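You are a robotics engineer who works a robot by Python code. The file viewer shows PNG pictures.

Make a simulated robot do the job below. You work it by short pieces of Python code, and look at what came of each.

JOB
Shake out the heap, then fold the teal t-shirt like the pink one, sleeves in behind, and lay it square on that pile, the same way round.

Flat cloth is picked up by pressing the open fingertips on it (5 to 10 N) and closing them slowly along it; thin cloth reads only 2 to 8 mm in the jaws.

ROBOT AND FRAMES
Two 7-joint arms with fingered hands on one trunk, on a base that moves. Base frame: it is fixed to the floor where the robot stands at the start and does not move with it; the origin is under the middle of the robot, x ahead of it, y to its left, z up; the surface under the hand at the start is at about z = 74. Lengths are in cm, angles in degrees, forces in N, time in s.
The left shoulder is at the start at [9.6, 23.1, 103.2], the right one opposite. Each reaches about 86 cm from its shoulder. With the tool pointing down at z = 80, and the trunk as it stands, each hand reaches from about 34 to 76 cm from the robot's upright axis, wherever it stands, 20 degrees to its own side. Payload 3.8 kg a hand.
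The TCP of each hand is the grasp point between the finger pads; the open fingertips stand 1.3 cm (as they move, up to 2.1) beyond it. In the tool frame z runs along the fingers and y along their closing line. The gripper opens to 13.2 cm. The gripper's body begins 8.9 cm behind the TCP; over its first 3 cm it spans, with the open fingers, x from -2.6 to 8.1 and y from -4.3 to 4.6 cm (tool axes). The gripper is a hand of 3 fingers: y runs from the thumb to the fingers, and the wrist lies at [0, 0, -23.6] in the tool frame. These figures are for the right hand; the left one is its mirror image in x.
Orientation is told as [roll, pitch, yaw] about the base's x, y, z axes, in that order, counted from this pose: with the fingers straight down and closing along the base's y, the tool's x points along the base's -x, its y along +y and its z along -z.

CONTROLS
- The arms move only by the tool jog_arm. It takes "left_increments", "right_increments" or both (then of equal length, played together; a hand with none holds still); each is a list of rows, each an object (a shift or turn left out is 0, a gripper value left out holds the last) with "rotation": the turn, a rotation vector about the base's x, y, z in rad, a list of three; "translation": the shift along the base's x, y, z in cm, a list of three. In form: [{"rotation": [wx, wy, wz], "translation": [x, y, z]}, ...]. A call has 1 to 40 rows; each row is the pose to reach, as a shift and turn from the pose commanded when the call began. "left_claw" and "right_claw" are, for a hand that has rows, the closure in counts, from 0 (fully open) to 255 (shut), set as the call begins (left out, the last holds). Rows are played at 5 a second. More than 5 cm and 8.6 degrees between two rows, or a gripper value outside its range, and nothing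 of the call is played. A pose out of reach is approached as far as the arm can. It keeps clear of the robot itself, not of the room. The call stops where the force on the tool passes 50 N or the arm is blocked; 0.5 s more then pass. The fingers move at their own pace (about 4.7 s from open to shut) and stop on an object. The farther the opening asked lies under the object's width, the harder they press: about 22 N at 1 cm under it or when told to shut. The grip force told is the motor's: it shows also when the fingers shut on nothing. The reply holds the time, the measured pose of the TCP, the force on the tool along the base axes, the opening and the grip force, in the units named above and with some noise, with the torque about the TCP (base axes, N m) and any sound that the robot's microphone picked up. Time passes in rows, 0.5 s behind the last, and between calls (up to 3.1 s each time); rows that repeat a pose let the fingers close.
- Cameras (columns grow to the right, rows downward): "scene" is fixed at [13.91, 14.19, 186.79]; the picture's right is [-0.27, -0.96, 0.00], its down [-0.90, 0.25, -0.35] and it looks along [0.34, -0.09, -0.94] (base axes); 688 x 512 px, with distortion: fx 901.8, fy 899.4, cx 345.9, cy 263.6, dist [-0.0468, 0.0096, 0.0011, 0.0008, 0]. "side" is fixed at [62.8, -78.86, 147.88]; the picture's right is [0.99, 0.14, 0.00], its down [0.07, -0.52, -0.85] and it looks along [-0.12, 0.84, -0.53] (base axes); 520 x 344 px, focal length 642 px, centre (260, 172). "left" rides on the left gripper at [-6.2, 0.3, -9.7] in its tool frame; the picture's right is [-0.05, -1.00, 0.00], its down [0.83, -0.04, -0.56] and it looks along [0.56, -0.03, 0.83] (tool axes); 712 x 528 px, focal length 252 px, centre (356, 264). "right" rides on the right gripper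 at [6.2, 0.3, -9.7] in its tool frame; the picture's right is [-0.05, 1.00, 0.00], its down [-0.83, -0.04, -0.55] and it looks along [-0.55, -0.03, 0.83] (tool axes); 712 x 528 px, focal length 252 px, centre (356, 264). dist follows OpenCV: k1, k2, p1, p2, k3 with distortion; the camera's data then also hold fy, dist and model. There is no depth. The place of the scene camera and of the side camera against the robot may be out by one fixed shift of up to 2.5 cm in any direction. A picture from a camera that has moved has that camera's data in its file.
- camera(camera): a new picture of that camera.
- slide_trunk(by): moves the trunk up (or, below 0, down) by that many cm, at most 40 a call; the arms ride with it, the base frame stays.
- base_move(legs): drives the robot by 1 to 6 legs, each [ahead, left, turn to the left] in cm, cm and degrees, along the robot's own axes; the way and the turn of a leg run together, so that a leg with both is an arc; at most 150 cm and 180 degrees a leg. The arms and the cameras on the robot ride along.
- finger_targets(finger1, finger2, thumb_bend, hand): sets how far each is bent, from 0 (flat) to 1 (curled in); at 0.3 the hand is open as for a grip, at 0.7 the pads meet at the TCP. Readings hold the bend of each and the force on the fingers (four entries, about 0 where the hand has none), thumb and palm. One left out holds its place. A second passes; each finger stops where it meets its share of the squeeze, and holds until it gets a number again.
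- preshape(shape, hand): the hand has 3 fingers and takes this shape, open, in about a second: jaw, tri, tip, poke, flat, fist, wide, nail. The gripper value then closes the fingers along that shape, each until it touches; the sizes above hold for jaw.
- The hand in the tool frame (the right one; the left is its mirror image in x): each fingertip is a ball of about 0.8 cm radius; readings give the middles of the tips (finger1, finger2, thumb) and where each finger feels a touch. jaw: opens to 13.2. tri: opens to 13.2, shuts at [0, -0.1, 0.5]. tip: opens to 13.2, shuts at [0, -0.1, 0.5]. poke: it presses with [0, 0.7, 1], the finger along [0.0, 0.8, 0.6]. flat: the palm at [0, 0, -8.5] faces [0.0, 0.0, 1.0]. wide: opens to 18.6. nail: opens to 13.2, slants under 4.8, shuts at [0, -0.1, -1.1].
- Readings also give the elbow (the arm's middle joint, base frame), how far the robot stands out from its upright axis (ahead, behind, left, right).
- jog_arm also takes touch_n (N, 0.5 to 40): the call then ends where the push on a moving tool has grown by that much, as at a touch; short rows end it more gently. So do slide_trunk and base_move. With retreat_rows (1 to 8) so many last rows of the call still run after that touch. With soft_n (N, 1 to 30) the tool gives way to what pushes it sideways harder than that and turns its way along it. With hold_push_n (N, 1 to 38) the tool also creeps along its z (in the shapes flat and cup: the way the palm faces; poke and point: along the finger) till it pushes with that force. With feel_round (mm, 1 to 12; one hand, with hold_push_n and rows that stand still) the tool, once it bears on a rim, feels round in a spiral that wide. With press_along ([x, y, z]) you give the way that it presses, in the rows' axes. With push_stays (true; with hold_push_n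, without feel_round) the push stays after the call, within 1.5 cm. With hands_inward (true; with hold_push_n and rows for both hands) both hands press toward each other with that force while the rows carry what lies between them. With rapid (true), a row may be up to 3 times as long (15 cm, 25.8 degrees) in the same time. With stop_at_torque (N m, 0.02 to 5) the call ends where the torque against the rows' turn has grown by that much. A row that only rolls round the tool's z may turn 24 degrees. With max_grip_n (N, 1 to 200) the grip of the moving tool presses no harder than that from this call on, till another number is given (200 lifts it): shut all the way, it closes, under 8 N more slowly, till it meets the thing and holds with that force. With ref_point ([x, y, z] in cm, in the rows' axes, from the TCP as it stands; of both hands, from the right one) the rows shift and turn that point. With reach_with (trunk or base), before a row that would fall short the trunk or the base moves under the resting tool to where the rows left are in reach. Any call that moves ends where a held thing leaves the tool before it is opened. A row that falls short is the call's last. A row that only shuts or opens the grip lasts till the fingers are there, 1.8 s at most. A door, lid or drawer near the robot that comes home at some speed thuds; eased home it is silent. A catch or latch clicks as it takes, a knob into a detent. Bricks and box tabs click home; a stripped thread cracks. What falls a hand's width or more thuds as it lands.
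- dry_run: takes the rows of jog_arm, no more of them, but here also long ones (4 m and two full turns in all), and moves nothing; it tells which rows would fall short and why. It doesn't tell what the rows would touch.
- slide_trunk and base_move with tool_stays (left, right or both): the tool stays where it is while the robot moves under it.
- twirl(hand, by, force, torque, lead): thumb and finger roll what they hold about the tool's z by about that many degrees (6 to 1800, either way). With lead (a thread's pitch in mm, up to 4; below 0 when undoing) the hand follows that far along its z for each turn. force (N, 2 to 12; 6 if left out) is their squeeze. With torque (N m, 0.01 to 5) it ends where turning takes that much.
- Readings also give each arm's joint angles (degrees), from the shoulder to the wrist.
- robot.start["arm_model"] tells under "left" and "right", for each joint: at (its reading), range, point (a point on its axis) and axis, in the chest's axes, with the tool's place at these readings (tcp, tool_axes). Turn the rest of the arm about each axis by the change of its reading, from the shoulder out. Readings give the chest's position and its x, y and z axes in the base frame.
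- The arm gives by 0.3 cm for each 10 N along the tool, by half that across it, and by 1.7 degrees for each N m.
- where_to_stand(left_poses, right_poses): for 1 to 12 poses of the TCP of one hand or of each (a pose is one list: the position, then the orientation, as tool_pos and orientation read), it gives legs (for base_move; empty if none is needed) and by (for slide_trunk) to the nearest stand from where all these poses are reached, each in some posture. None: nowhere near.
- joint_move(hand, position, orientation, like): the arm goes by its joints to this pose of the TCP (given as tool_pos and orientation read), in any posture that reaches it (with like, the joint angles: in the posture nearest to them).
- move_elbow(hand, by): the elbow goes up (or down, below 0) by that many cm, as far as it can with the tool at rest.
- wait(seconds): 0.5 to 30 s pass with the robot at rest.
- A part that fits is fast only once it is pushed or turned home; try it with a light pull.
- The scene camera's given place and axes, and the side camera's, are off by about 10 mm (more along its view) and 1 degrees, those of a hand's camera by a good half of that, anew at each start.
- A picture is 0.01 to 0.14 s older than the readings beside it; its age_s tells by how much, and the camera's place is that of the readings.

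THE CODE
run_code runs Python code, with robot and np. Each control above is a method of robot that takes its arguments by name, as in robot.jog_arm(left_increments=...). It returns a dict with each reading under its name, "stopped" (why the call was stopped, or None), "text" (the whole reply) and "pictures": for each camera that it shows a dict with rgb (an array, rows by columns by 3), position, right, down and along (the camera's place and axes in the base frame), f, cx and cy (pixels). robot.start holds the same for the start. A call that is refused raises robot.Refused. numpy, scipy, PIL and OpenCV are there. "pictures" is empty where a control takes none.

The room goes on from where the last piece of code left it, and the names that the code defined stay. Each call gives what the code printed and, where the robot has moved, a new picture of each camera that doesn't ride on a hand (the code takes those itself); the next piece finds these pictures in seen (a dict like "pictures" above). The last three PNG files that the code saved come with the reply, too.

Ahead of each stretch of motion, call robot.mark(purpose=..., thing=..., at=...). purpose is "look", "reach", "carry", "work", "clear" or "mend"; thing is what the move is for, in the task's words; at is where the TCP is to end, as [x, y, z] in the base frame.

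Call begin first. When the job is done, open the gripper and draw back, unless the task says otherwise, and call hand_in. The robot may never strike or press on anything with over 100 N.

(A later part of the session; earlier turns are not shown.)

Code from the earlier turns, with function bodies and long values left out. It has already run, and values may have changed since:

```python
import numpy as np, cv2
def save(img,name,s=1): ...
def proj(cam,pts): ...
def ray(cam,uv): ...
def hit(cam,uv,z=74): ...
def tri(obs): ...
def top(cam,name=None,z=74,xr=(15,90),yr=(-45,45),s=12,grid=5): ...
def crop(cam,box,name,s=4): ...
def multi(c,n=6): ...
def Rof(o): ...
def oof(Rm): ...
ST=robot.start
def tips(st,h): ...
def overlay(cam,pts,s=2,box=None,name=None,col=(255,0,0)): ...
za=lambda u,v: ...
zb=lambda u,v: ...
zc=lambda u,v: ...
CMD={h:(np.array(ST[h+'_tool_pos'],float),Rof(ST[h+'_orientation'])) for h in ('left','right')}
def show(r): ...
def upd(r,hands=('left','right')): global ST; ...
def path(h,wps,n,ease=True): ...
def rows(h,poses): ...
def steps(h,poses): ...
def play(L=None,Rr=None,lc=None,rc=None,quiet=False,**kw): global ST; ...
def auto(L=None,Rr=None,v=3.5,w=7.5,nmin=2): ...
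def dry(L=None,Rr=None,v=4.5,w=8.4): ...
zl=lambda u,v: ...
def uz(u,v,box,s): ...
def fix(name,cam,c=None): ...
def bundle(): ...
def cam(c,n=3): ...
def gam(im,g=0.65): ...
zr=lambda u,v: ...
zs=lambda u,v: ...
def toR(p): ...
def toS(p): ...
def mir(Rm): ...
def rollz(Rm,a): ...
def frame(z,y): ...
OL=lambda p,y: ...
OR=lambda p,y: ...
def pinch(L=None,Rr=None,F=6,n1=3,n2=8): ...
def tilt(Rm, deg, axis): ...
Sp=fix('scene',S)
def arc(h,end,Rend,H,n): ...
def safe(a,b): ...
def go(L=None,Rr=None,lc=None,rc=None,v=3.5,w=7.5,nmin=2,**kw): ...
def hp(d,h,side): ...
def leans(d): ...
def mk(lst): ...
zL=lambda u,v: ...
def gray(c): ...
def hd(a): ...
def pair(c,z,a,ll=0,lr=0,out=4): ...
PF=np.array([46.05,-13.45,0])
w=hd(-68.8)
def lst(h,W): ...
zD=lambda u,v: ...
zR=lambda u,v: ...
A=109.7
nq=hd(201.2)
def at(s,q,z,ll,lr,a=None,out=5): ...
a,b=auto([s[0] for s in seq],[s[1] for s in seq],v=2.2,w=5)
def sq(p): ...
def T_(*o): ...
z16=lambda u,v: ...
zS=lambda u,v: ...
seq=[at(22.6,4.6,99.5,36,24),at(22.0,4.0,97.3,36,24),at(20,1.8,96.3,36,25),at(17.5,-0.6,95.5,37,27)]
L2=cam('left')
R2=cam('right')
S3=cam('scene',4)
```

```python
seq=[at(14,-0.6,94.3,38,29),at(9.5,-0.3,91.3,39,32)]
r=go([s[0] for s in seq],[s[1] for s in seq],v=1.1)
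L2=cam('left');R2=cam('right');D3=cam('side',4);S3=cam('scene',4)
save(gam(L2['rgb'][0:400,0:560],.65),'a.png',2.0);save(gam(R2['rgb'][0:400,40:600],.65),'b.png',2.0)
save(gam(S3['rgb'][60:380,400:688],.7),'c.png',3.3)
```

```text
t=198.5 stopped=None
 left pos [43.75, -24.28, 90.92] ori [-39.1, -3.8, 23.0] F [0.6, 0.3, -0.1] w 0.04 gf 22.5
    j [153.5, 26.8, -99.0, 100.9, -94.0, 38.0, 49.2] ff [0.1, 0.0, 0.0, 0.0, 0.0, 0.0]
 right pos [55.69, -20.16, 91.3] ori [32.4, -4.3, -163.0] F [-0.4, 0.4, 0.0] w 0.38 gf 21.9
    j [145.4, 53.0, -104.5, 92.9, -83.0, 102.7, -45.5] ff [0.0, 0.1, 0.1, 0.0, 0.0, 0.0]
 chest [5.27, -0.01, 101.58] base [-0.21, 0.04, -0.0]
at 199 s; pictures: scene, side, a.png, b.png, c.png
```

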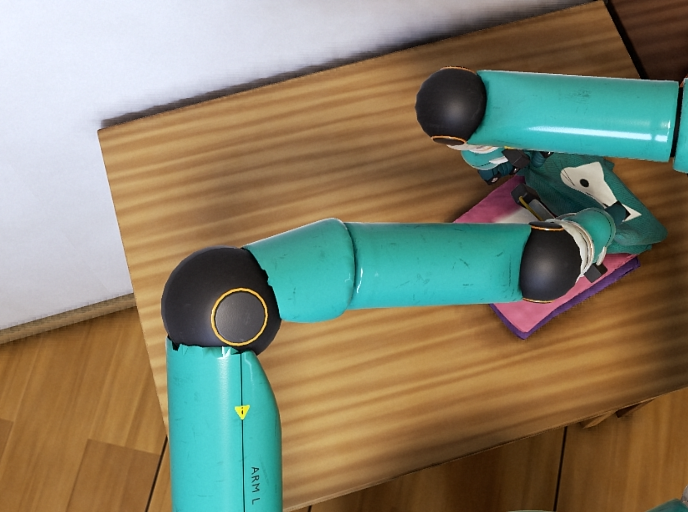

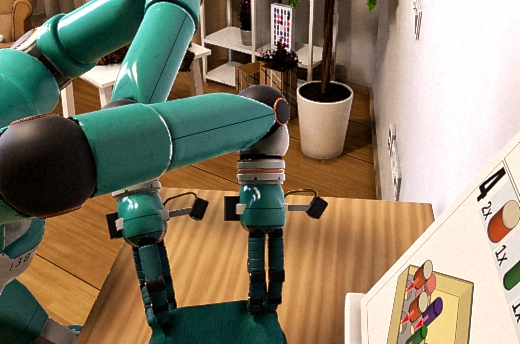

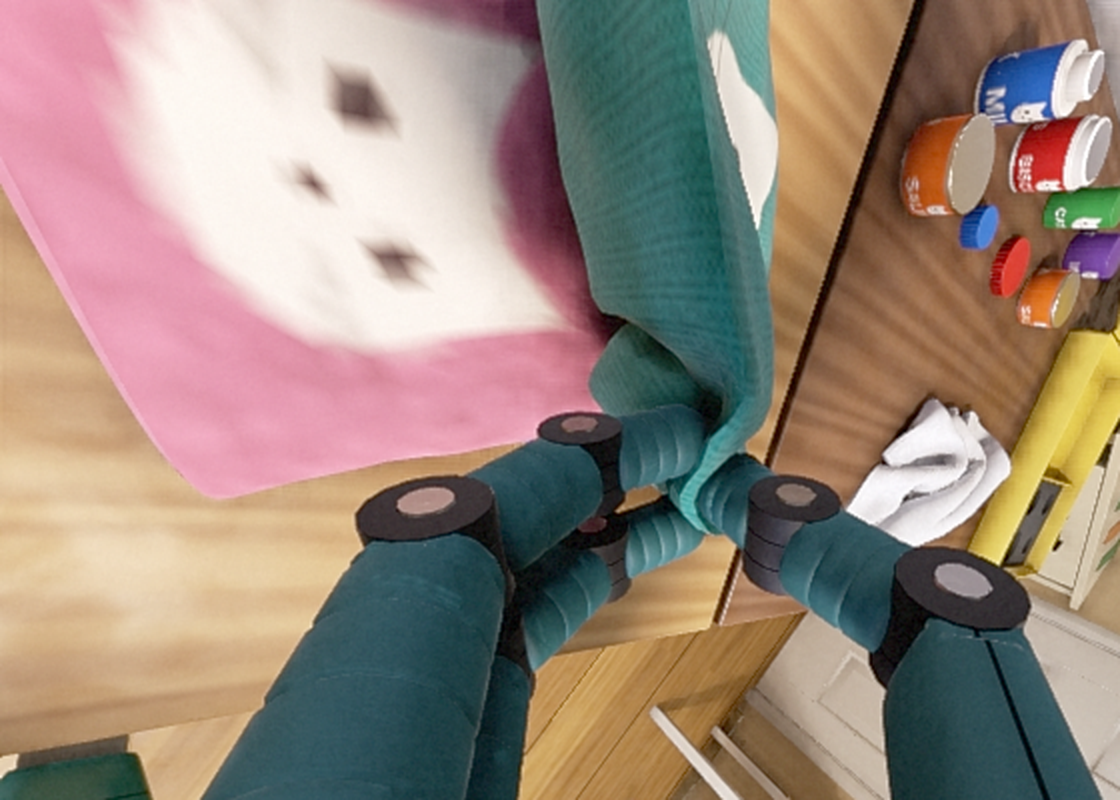

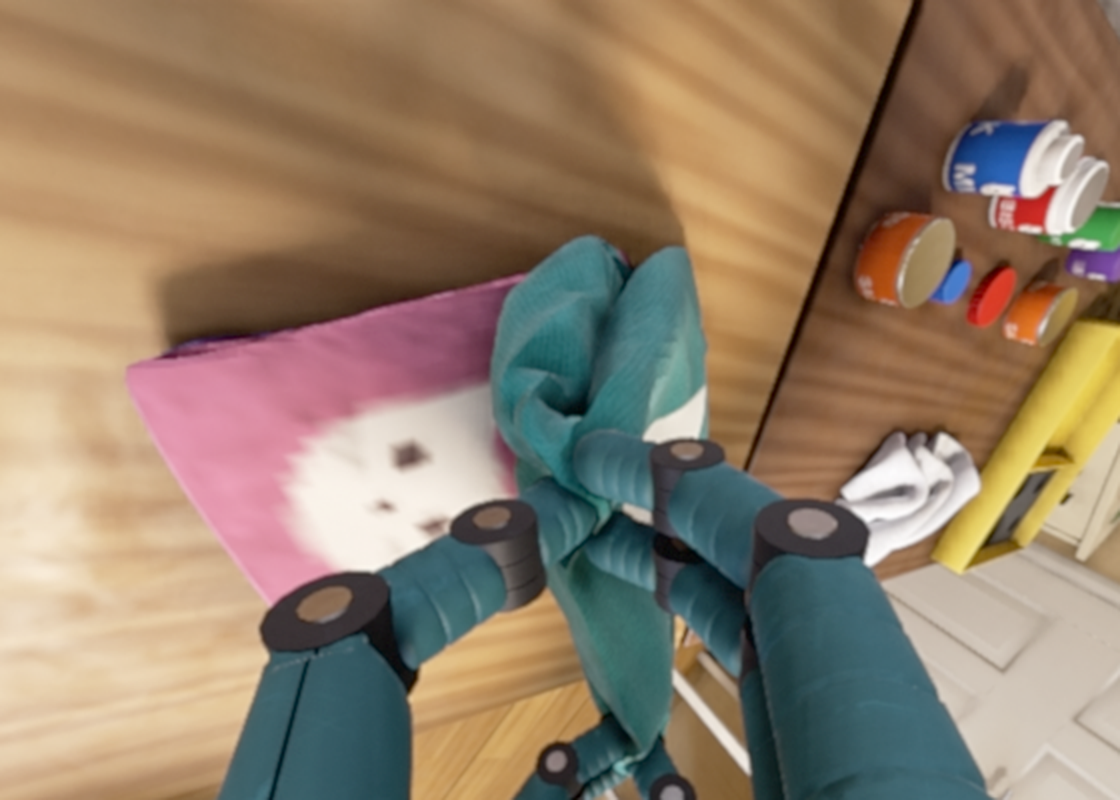

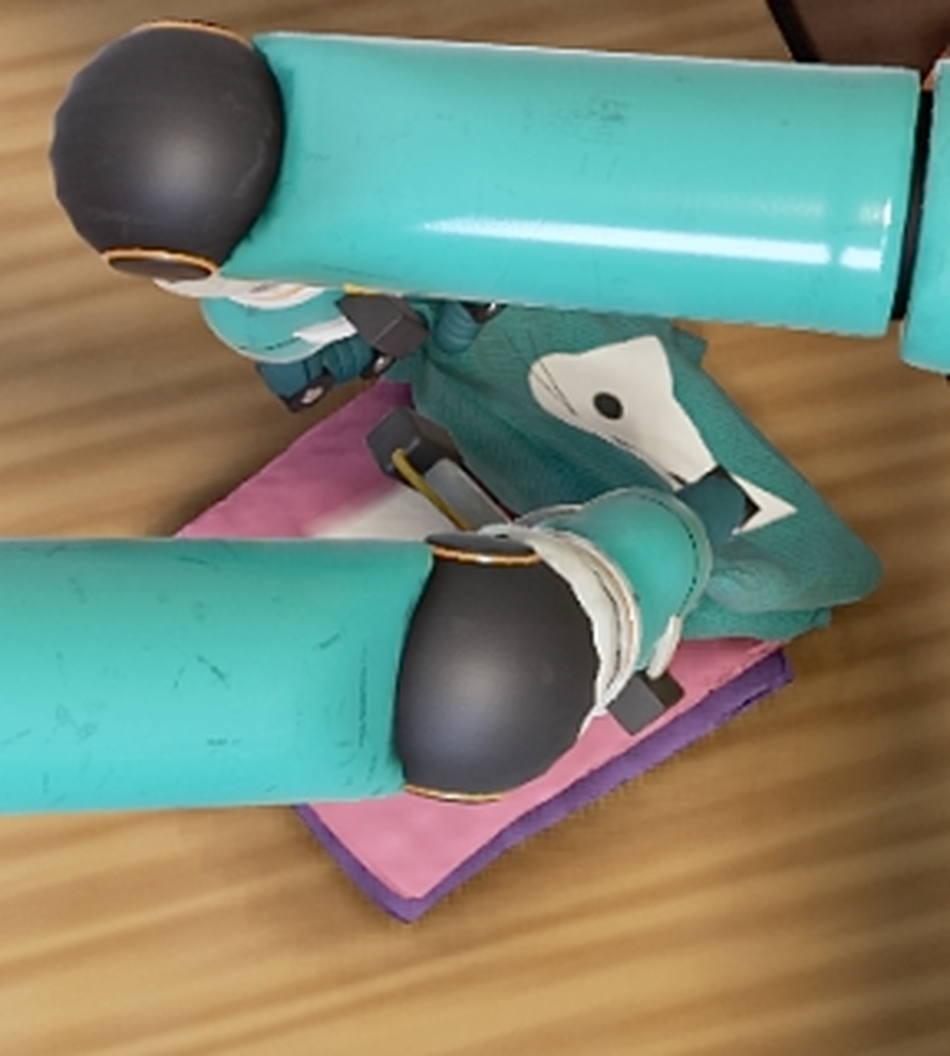

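```python
seq=[at(4.8,-0.1,86.6,41,36),at(1.4,0,81.8,43,40)]
r=go([s[0] for s in seq],[s[1] for s in seq],v=1.1)
L2=cam('left');R2=cam('right');D3=cam('side',4);S3=cam('scene',4)
save(gam(L2['rgb'][0:400,100:660],.65),'a.png',2.0);save(gam(R2['rgb'][0:400,100:660],.65),'b.png',2.0)
save(gam(S3['rgb'][90:370,400:688],.7),'c.png',3.6)
```

```text
t=202.9 stopped=None
 left pos [40.55, -16.84, 81.46] ori [-43.5, -3.6, 23.2] F [0.4, -0.1, 0.0] w 0.04 gf 21.9
    j [139.0, 34.8, -102.4, 123.1, -135.7, 42.8, 78.3] ff [0.0, 0.0, 0.0, 0.0, 0.1, 0.1]
 right pos [52.53, -12.78, 81.76] ori [40.3, -3.8, -163.7] F [-0.3, 0.0, 0.6] w 0.23 gf 21.7
    j [138.7, 35.6, -107.9, 92.8, -85.4, 100.7, -27.8] ff [0.0, 0.0, 0.0, 0.0, 0.1, 0.1]
 chest [5.26, 0.02, 101.64] base [-0.21, 0.04, -0.0]
at 203 s; pictures: scene, side, a.png, b.png, c.png
```

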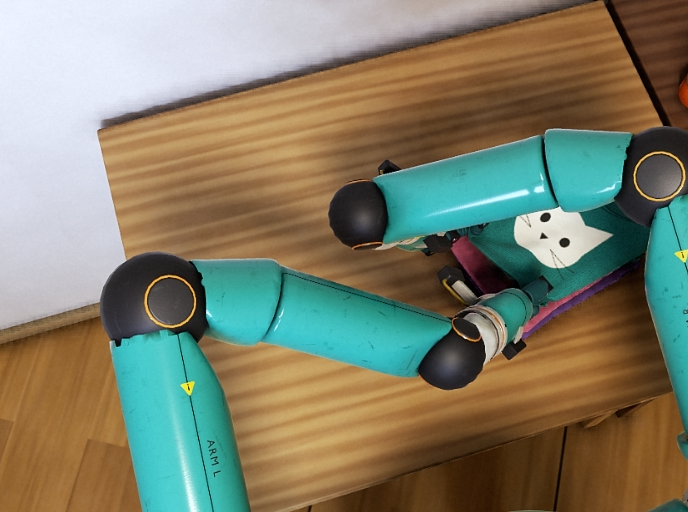

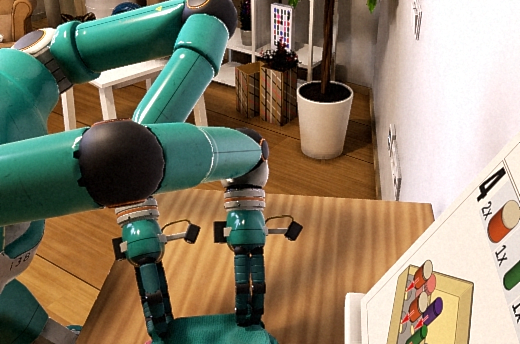

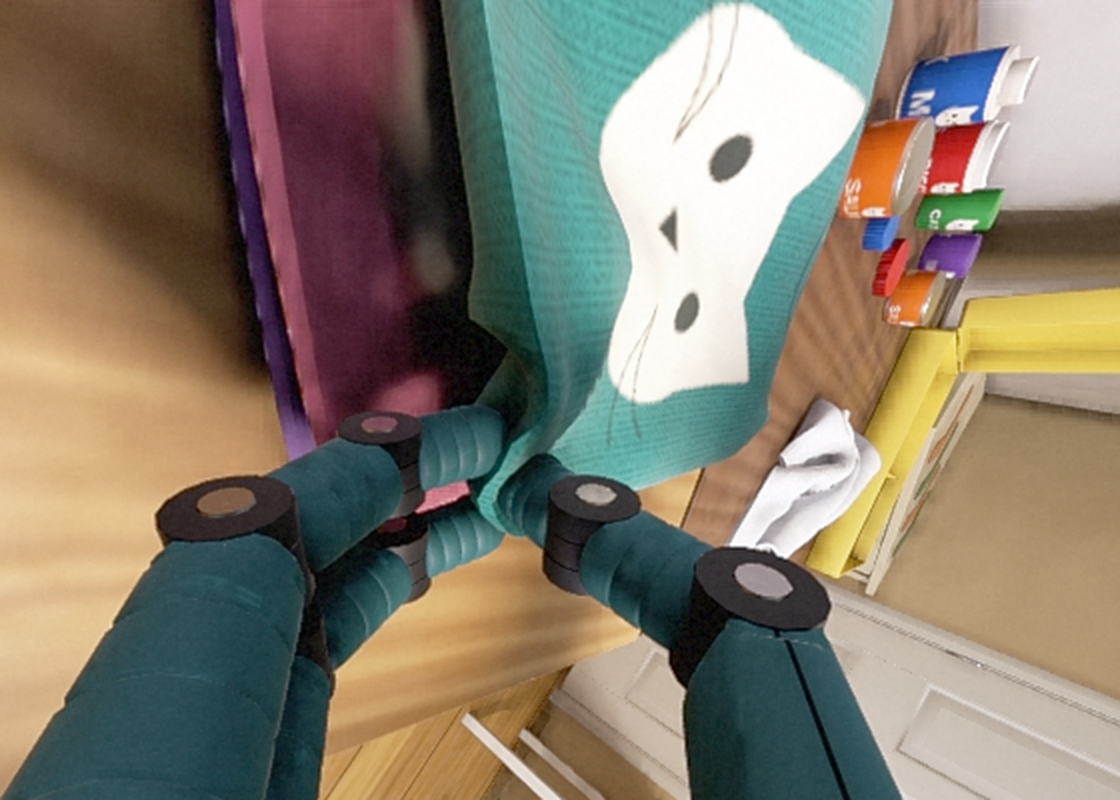

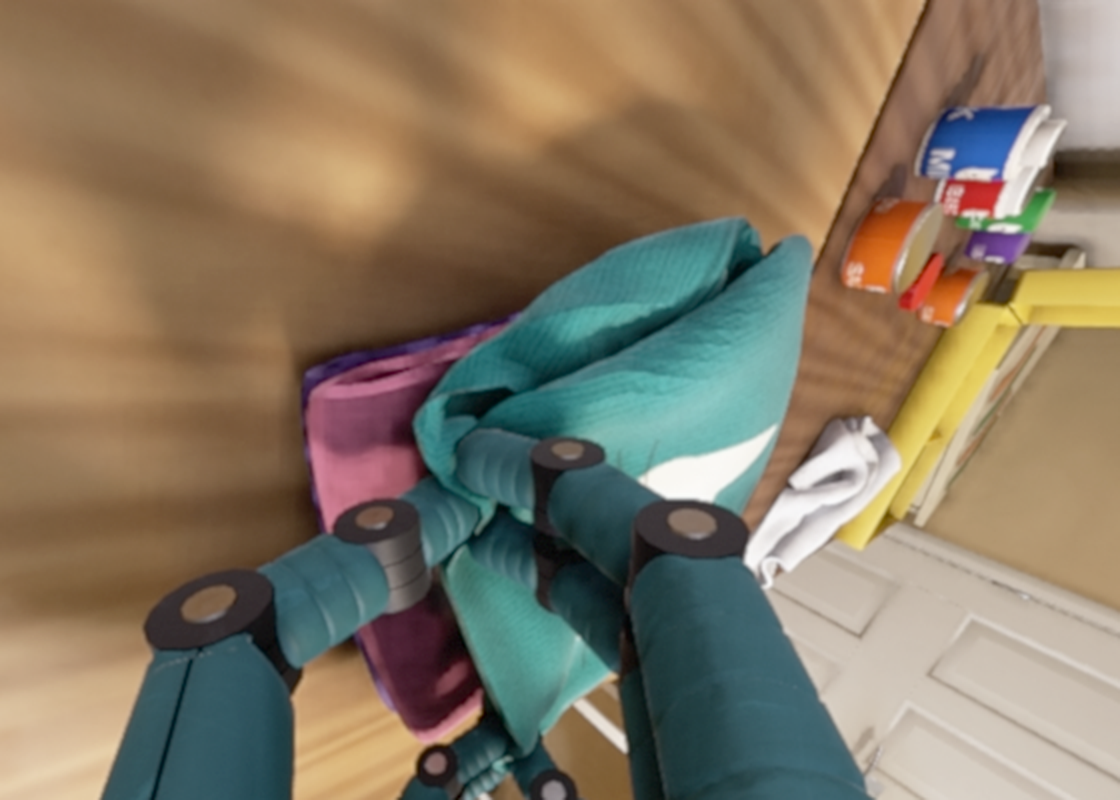

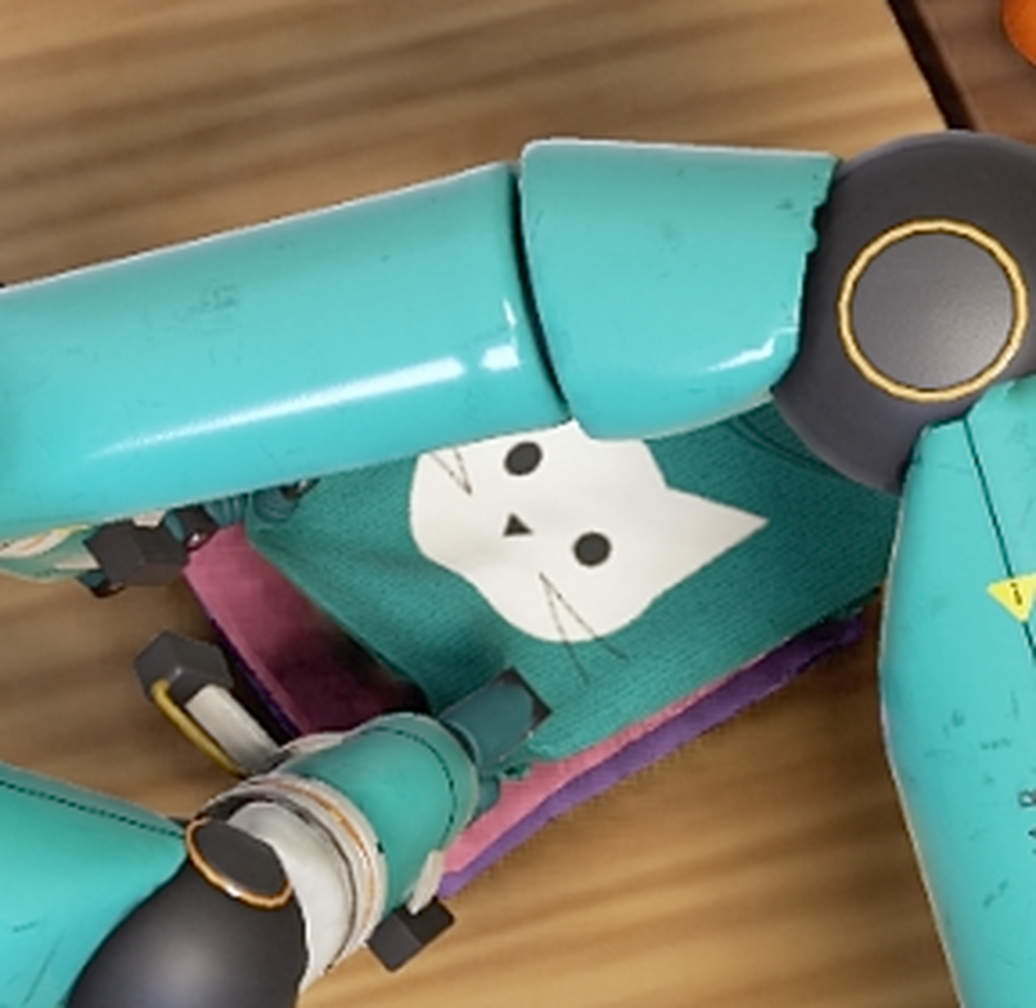

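```python
L2=cam('left',6);R2=cam('right',8);S3=cam('scene',6)
zR=lambda u,v:uz(u,v,(100,0),2);zS=lambda u,v:uz(u,v,(400,90),3.6)
print('TCP',sq(ST['left_tool_pos']),sq(ST['right_tool_pos']),'cam',sq(R2['position']),sq(L2['position']))
for n,uv in [('hem corner',(742,219)),('hem mid',(620,248)),('hem near',(525,310)),('shoulder',(800,237)),('fold corner',(415,420)),('pink corner',(312,395)),('purple',(305,372)),('purple2',(518,315))]:
    print(n,[sq(hit(R2,zR(*uv),z)) for z in (76,78,80,82)])
for n,a_,b_ in [('eye1',(523,458),(731,157)),('eye2',(592,549),(686,312)),('nose',(516,526),(670,230)),('ear',(766,520),(748,382))]:
    print(n,T_((S3,zS(*a_)),(L2,zR(*b_))))
save(gam(R2['rgb'][90:290,240:520],.55),'a.png',4.5)
def topsq(c,z,name=None,sr=(-6,28),qr=(-15,15),s=28):
    ss=np.arange(sr[1],sr[0],-1/s);qs=np.arange(qr[0],qr[1],1/s)
    Sg,Q=np.meshgrid(ss,qs,indexing='ij')
    Pw=PF+Sg[...,None]*w+Q[...,None]*nq+np.array([0,0,z])
    uv=proj(c,Pw).astype(np.float32)
    im=np.ascontiguousarray(cv2.remap(c['rgb'],uv[...,0],uv[...,1],cv2.INTER_CUBIC))
    pk=np.array([(54.0,-10.4),(38.1,-16.5),(44.5,-34.4),(47.5,-34.4),(49.3,-34.9),(53.5,-31.9),(58.3,-31.4),(59.5,-29.8),(61.4,-28)])
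    pts=np.array([[(((np.r_[p,0]-PF)@nq)-qr[0])*s,(sr[1]-(np.r_[p,0]-PF)@w)*s] for p in pk]).astype(np.int32)
    cv2.polylines(im,[pts],True,(255,255,0),1)
    for t in range(sr[0],sr[1],2): cv2.putText(im,str(t),(2,int((sr[1]-t)*s)),0,.4,(255,255,255),1)
    for t in range(qr[0]+1,qr[1],2): cv2.putText(im,str(t),(int((t-qr[0])*s)-4,12),0,.4,(255,255,255),1)
    if name: save(im,name)
    return im
topsq(S3,80.5,'b.png')
```

```text
TCP [ 1.2  6.4 81.5] [ 1.7 -6.3 81.8] cam [ -3.8 -13.7  89.9] [-6.2  1.3 89. ]
hem corner [array([21.7, -9.2, 76. ]), array([18. , -9.9, 78. ]), array([ 14.3, -10.5,  80. ]), array([ 10.7, -11.1,  82. ])]
hem mid [array([13.1, -9.5, 76. ]), array([ 10.6, -10.1,  78. ]), array([  8.2, -10.7,  80. ]), array([  5.8, -11.3,  82. ])]
hem near [array([ 8.2, -8.4, 76. ]), array([ 6.4, -9.2, 78. ]), array([ 4.7, -9.9, 80. ]), array([  3. , -10.7,  82. ])]
shoulder [array([28.2, -7.4, 76. ]), array([23.6, -8.3, 78. ]), array([19. , -9.2, 80. ]), array([ 14.4, -10.1,  82. ])]
fold corner [array([ 3.2, -6.2, 76. ]), array([ 2.2, -7.2, 78. ]), array([ 1.2, -8.3, 80. ]), array([ 0.1, -9.4, 82. ])]
pink corner [array([ 0.2, -8.1, 76. ]), array([-0.4, -8.9, 78. ]), array([-0.9, -9.7, 80. ]), array([ -1.5, -10.5,  82. ])]
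purple [array([ 0.3, -8.7, 76. ]), array([-0.3, -9.4, 78. ]), array([ -0.9, -10.1,  80. ]), array([ -1.5, -10.9,  82. ])]
purple2 [array([ 7.8, -8.3, 76. ]), array([ 6.2, -9.1, 78. ]), array([ 4.5, -9.9, 80. ]), array([  2.8, -10.6,  82. ])]
eye1 (array([10.8, -1.2, 80.4]), array([0.16, 0.16]))
eye2 (array([10.6,  2.9, 80.1]), array([0.24, 0.24]))
nose (array([ 9.1,  0.6, 79.9]), array([0.24, 0.24]))
ear (array([16. ,  5.8, 80.7]), array([0.29, 0.29]))
at 207 s; pictures: a.png, b.png
```

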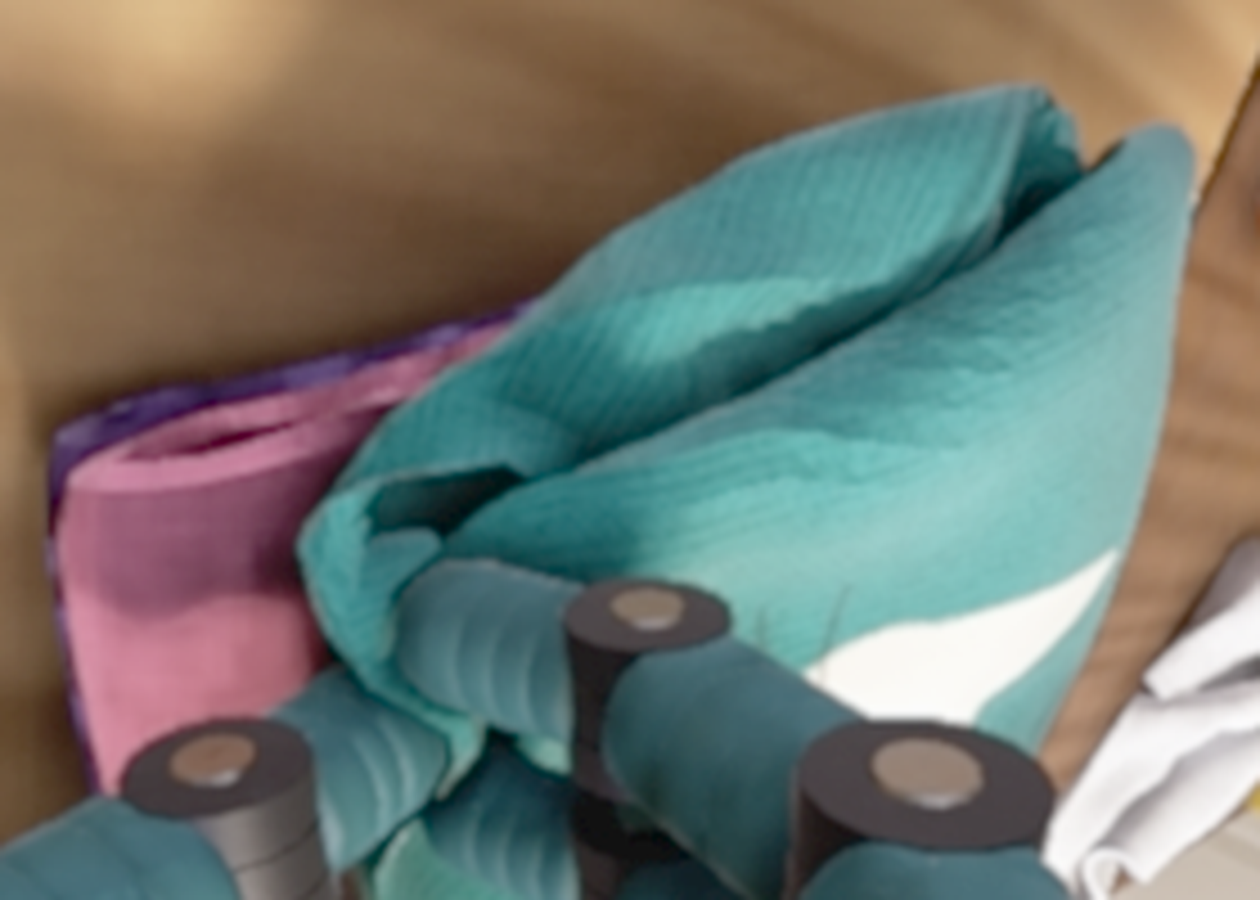

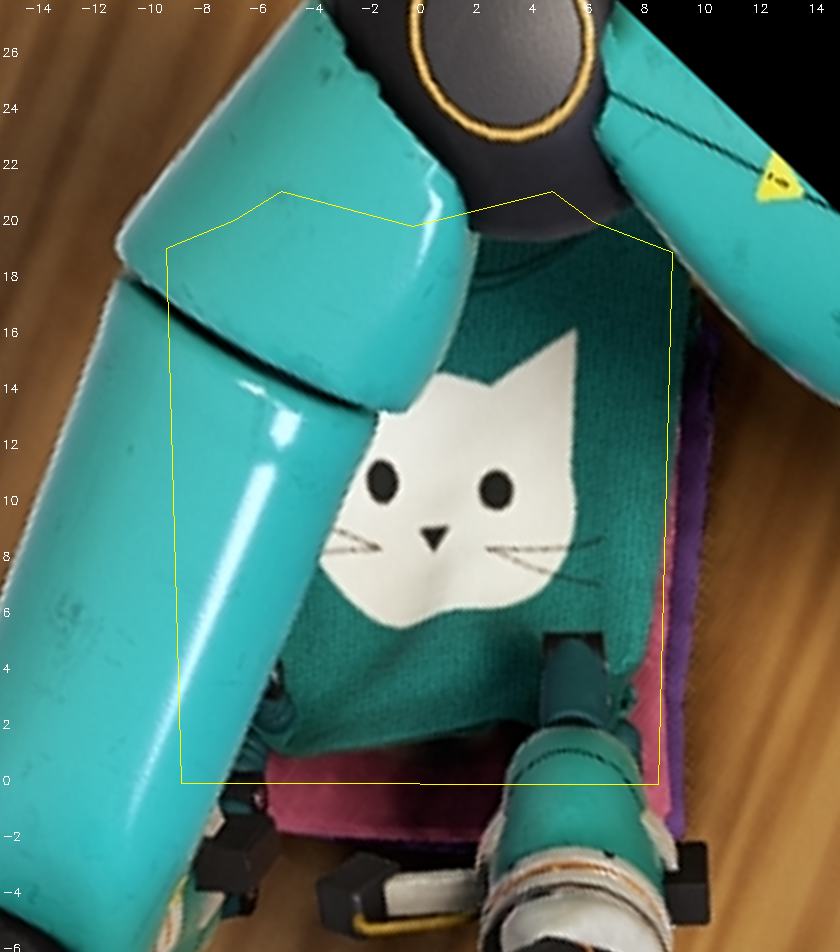

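```python
print(CMD)
c=cam('scene'); topsq(c,80.3,'a.png')
s=cam('side'); save(s,'b.png') if False else None
from PIL import Image
Image.fromarray(np.asarray(s['rgb']).astype(np.uint8)).resize((1040,688),Image.LANCZOS).save('b.png')
Image.fromarray(np.asarray(c['rgb']).astype(np.uint8)).resize((1032,768),Image.LANCZOS).save('c.png')
```

```text
{'left': (array([ 40.64383938, -16.87221154,  81.8       ]), array([[-0.917851  , -0.24653587,  0.31107815],
       [-0.39177359,  0.68854797, -0.61025827],
       [-0.06374168, -0.68199836, -0.72857068]])), 'right': (array([ 52.46870942, -12.6382951 ,  82.15      ]), array([[ 0.95677293,  0.25822995,  0.13380156],
       [ 0.28306885, -0.72120828, -0.63224255],
       [-0.06676517,  0.64278761, -0.76312941]]))}
at 210 s; pictures: a.png, b.png, c.png
```

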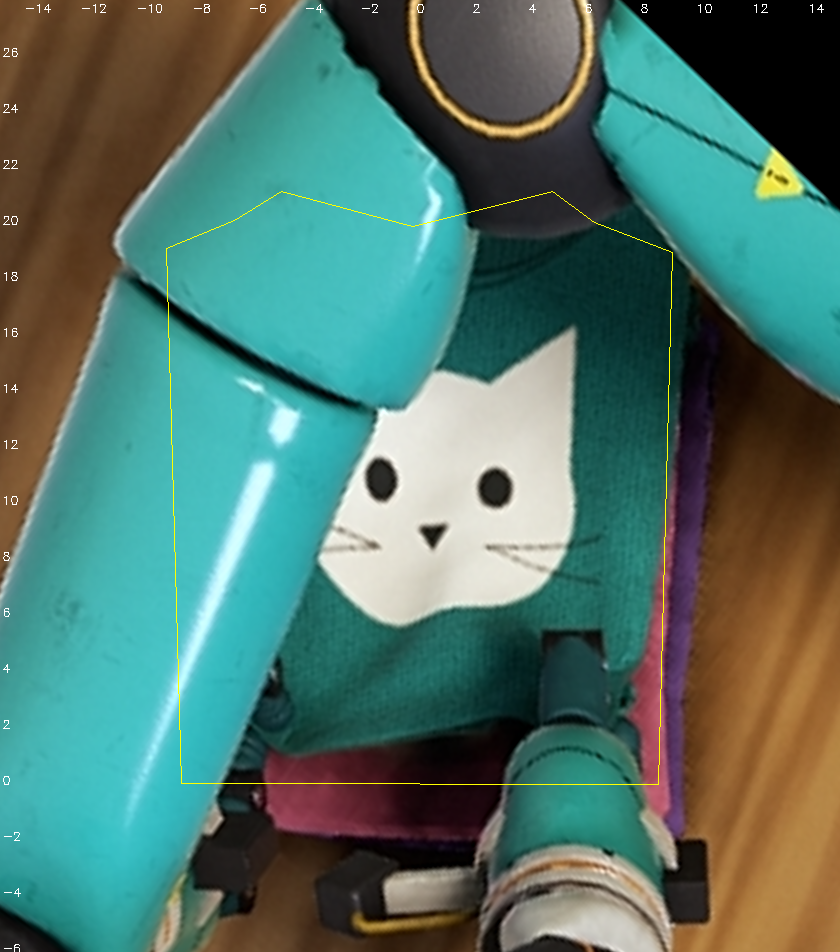

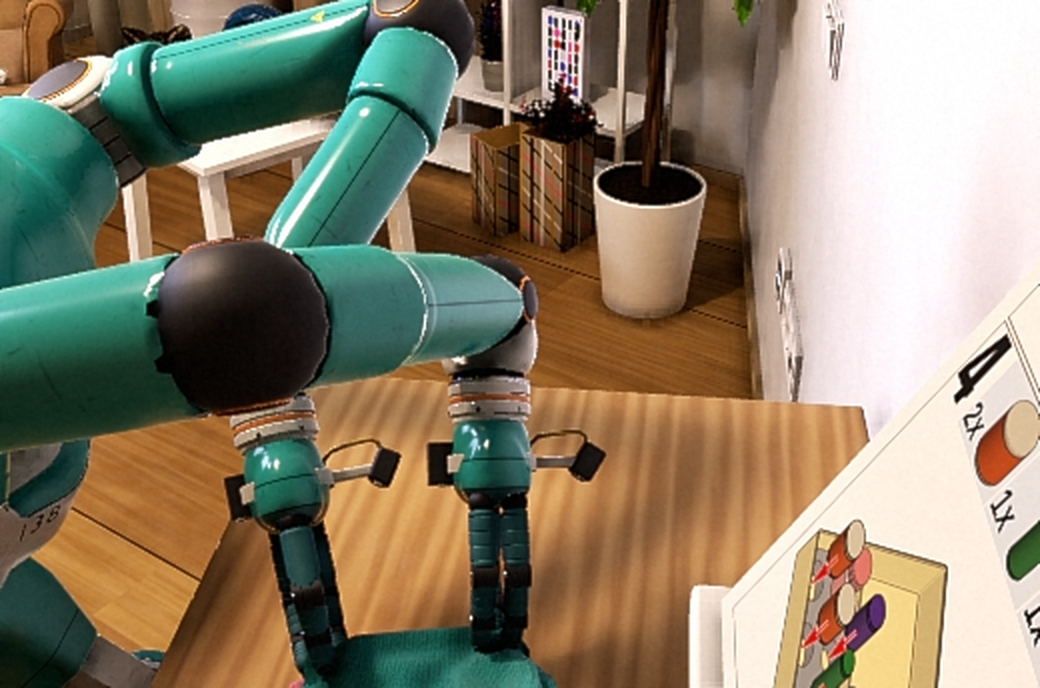

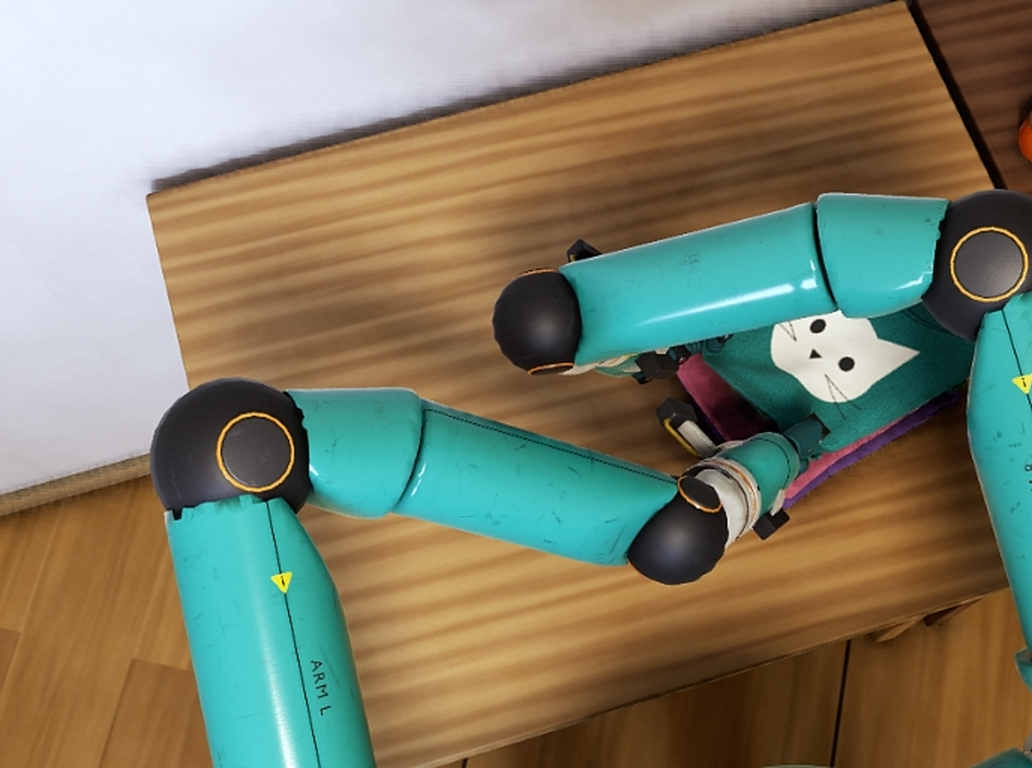

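```python
l=cam('left'); r_=cam('right')
for nm,cc in (('a.png',l),('b.png',r_)):
    im=np.asarray(cc['rgb']).astype(np.float32)/255
    Image.fromarray((255*im**0.7).astype(np.uint8)).resize((1424,1056),Image.LANCZOS).save(nm)
print(A)
print(ST['text'][:2500])
```

```text
109.7
time: 202.9
left_tool_pos: [40.55, -16.84, 81.46]
left_orientation: [-43.5, -3.6, 23.2]
left_contact_force: [0.4, -0.1, 0.0]
left_ft_torque: [0.03, 0.02, 0.0]
left_gripper_width: 0.04
left_grip_force: 21.9
left_shape: jaw
left_bend: [0.7, 0.7, 0.7]
left_finger forces: [0.0, 0.0, 0.0, 0.0, 0.1, 0.1]
left_fingertips: [[-1.23, 0.77, 0.41], [1.21, 0.76, 0.41], [0.0, -0.5, 0.3]]
left_joint angles: [139.0, 34.8, -102.4, 123.1, -135.7, 42.8, 78.3]
left_elbow: [40.8, 22.99, 112.6]
right_tool_pos: [52.53, -12.78, 81.76]
right_orientation: [40.3, -3.8, -163.7]
right_contact_force: [-0.3, 0.0, 0.6]
right_ft_torque: [-0.01, -0.01, 0.01]
right_gripper_width: 0.23
right_grip_force: 21.7
right_shape: jaw
right_bend: [0.73, 0.73, 0.66]
right_finger forces: [0.0, 0.0, 0.0, 0.0, 0.1, 0.1]
right_fingertips: [[1.15, -0.08, 0.41], [-1.15, -0.02, 0.44], [0.01, -1.22, 0.21]]
right_joint angles: [138.7, 35.6, -107.9, 92.8, -85.4, 100.7, -27.8]
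right_elbow: [40.89, -23.61, 112.2]
left joints allow a turn about the tool's z of: [300.0, -180.0]
right joints allow a turn about the tool's z of: [200.0, -140.0]
trunk travel left (down, up): [-31.5, 16.7]
robot x, y, heading: [-0.21, 0.04, -0.0]
stands out: [60.0, 29.0, 30.0, 31.0]
chest position: [5.26, 0.02, 101.64]
chest axes: [[0.8523, 0.0, -0.5231], [0.0, 1.0, 0.0], [0.5231, 0.0, 0.8523]]
at 214 s; pictures: a.png, b.png
```

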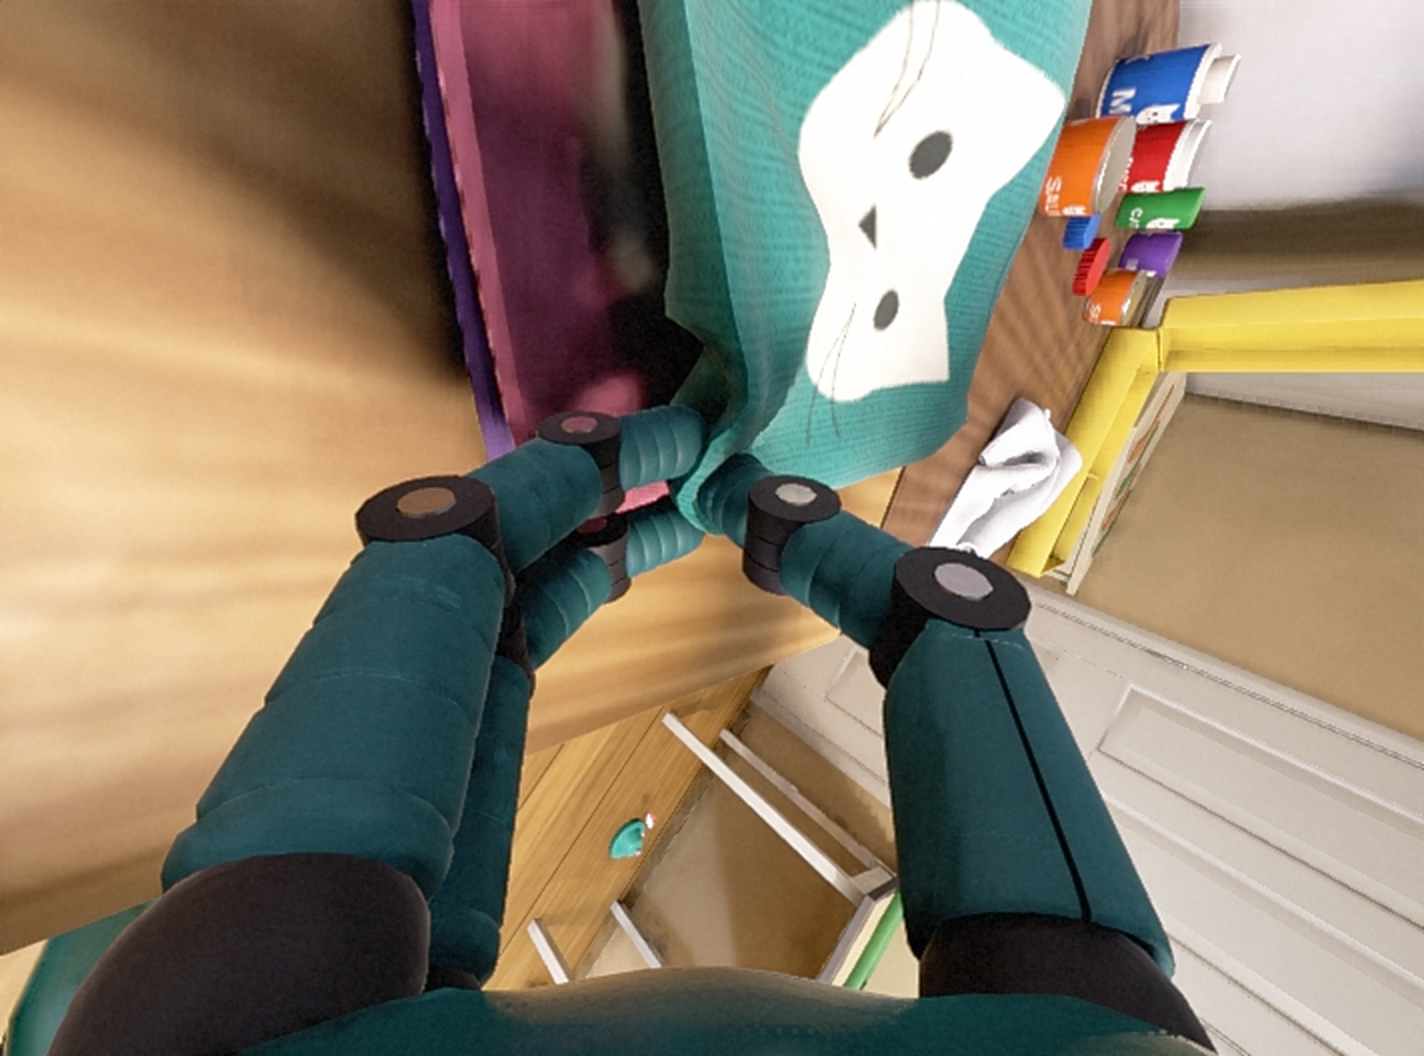

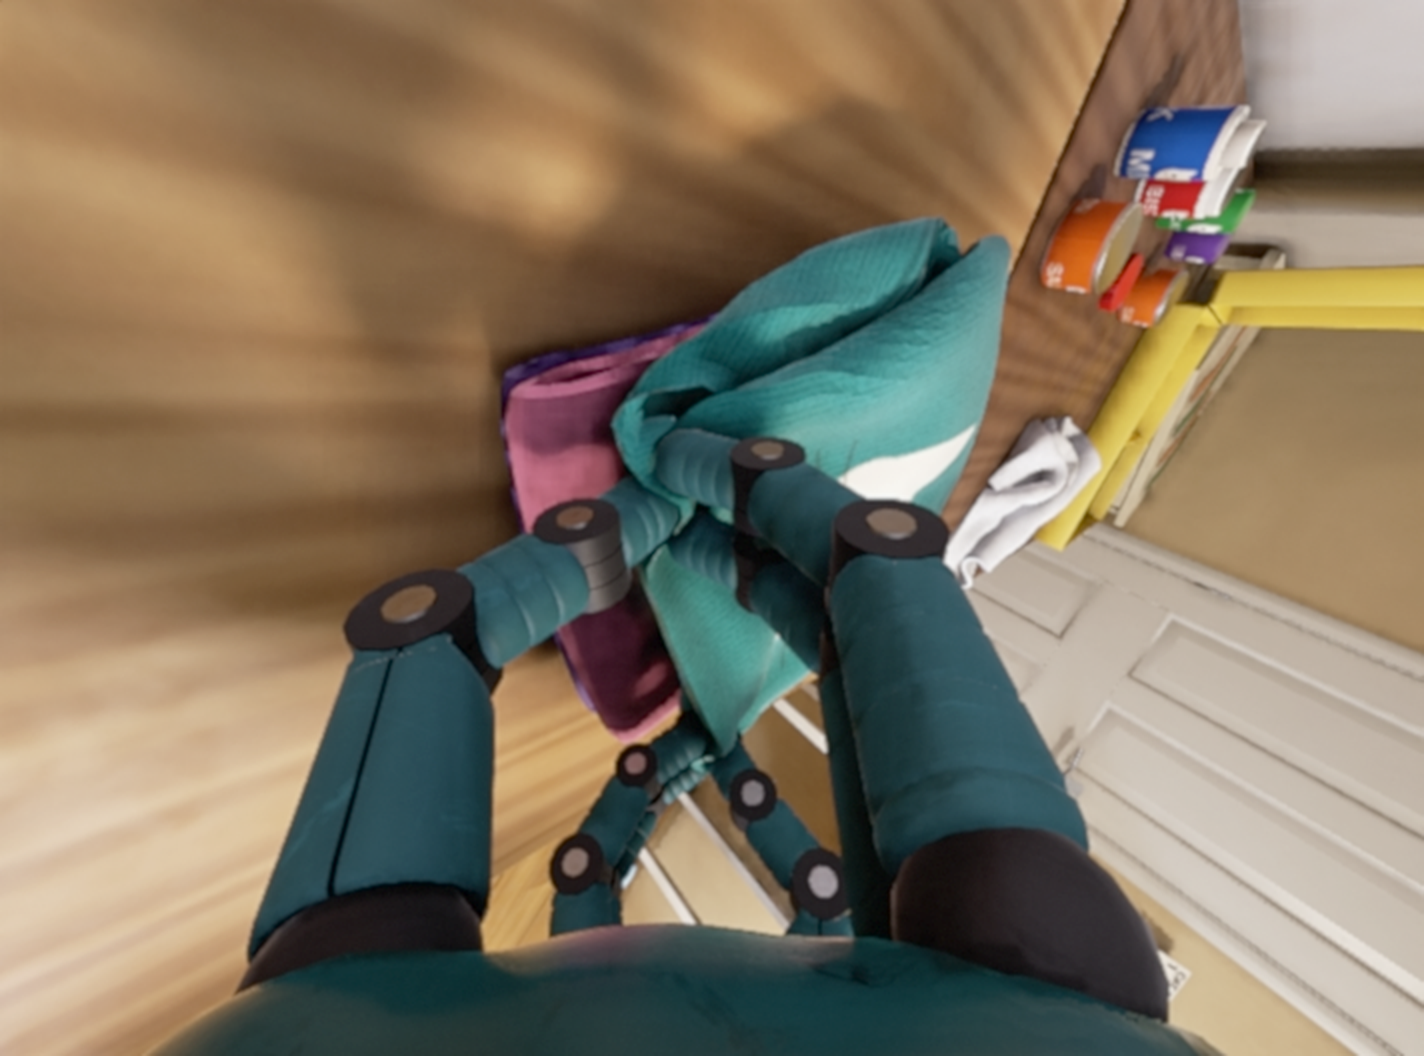

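```python
seq=[at(0.2,0.05,81.2,44,41),at(-0.7,0.1,80.2,45,42)]
robot.mark(purpose='carry',thing='folded teal t-shirt, square onto the pile',at=[round(float(x),1) for x in seq[-1][0][0]])
r=go([s[0] for s in seq],[s[1] for s in seq],v=1.0,quiet=True)
for k in ('left_tool_pos','right_tool_pos','left_contact_force','right_contact_force','stopped'): print(k,r[k])
c=cam('scene'); topsq(c,80.0,'c.png')
l=cam('left'); r_=cam('right')
for nm,cc in (('a.png',l),('b.png',r_)):
    im=np.asarray(cc['rgb']).astype(np.float32)/255
    Image.fromarray((255*im**0.7).astype(np.uint8)).resize((1424,1056),Image.LANCZOS).save(nm)
```

```text
left_tool_pos [39.63, -14.94, 79.85]
right_tool_pos [51.68, -10.84, 80.28]
left_contact_force [0.7, -0.4, 1.1]
right_contact_force [0.4, -1.2, 3.6]
stopped None
at 216 s; pictures: scene, side, c.png, a.png, b.png
```

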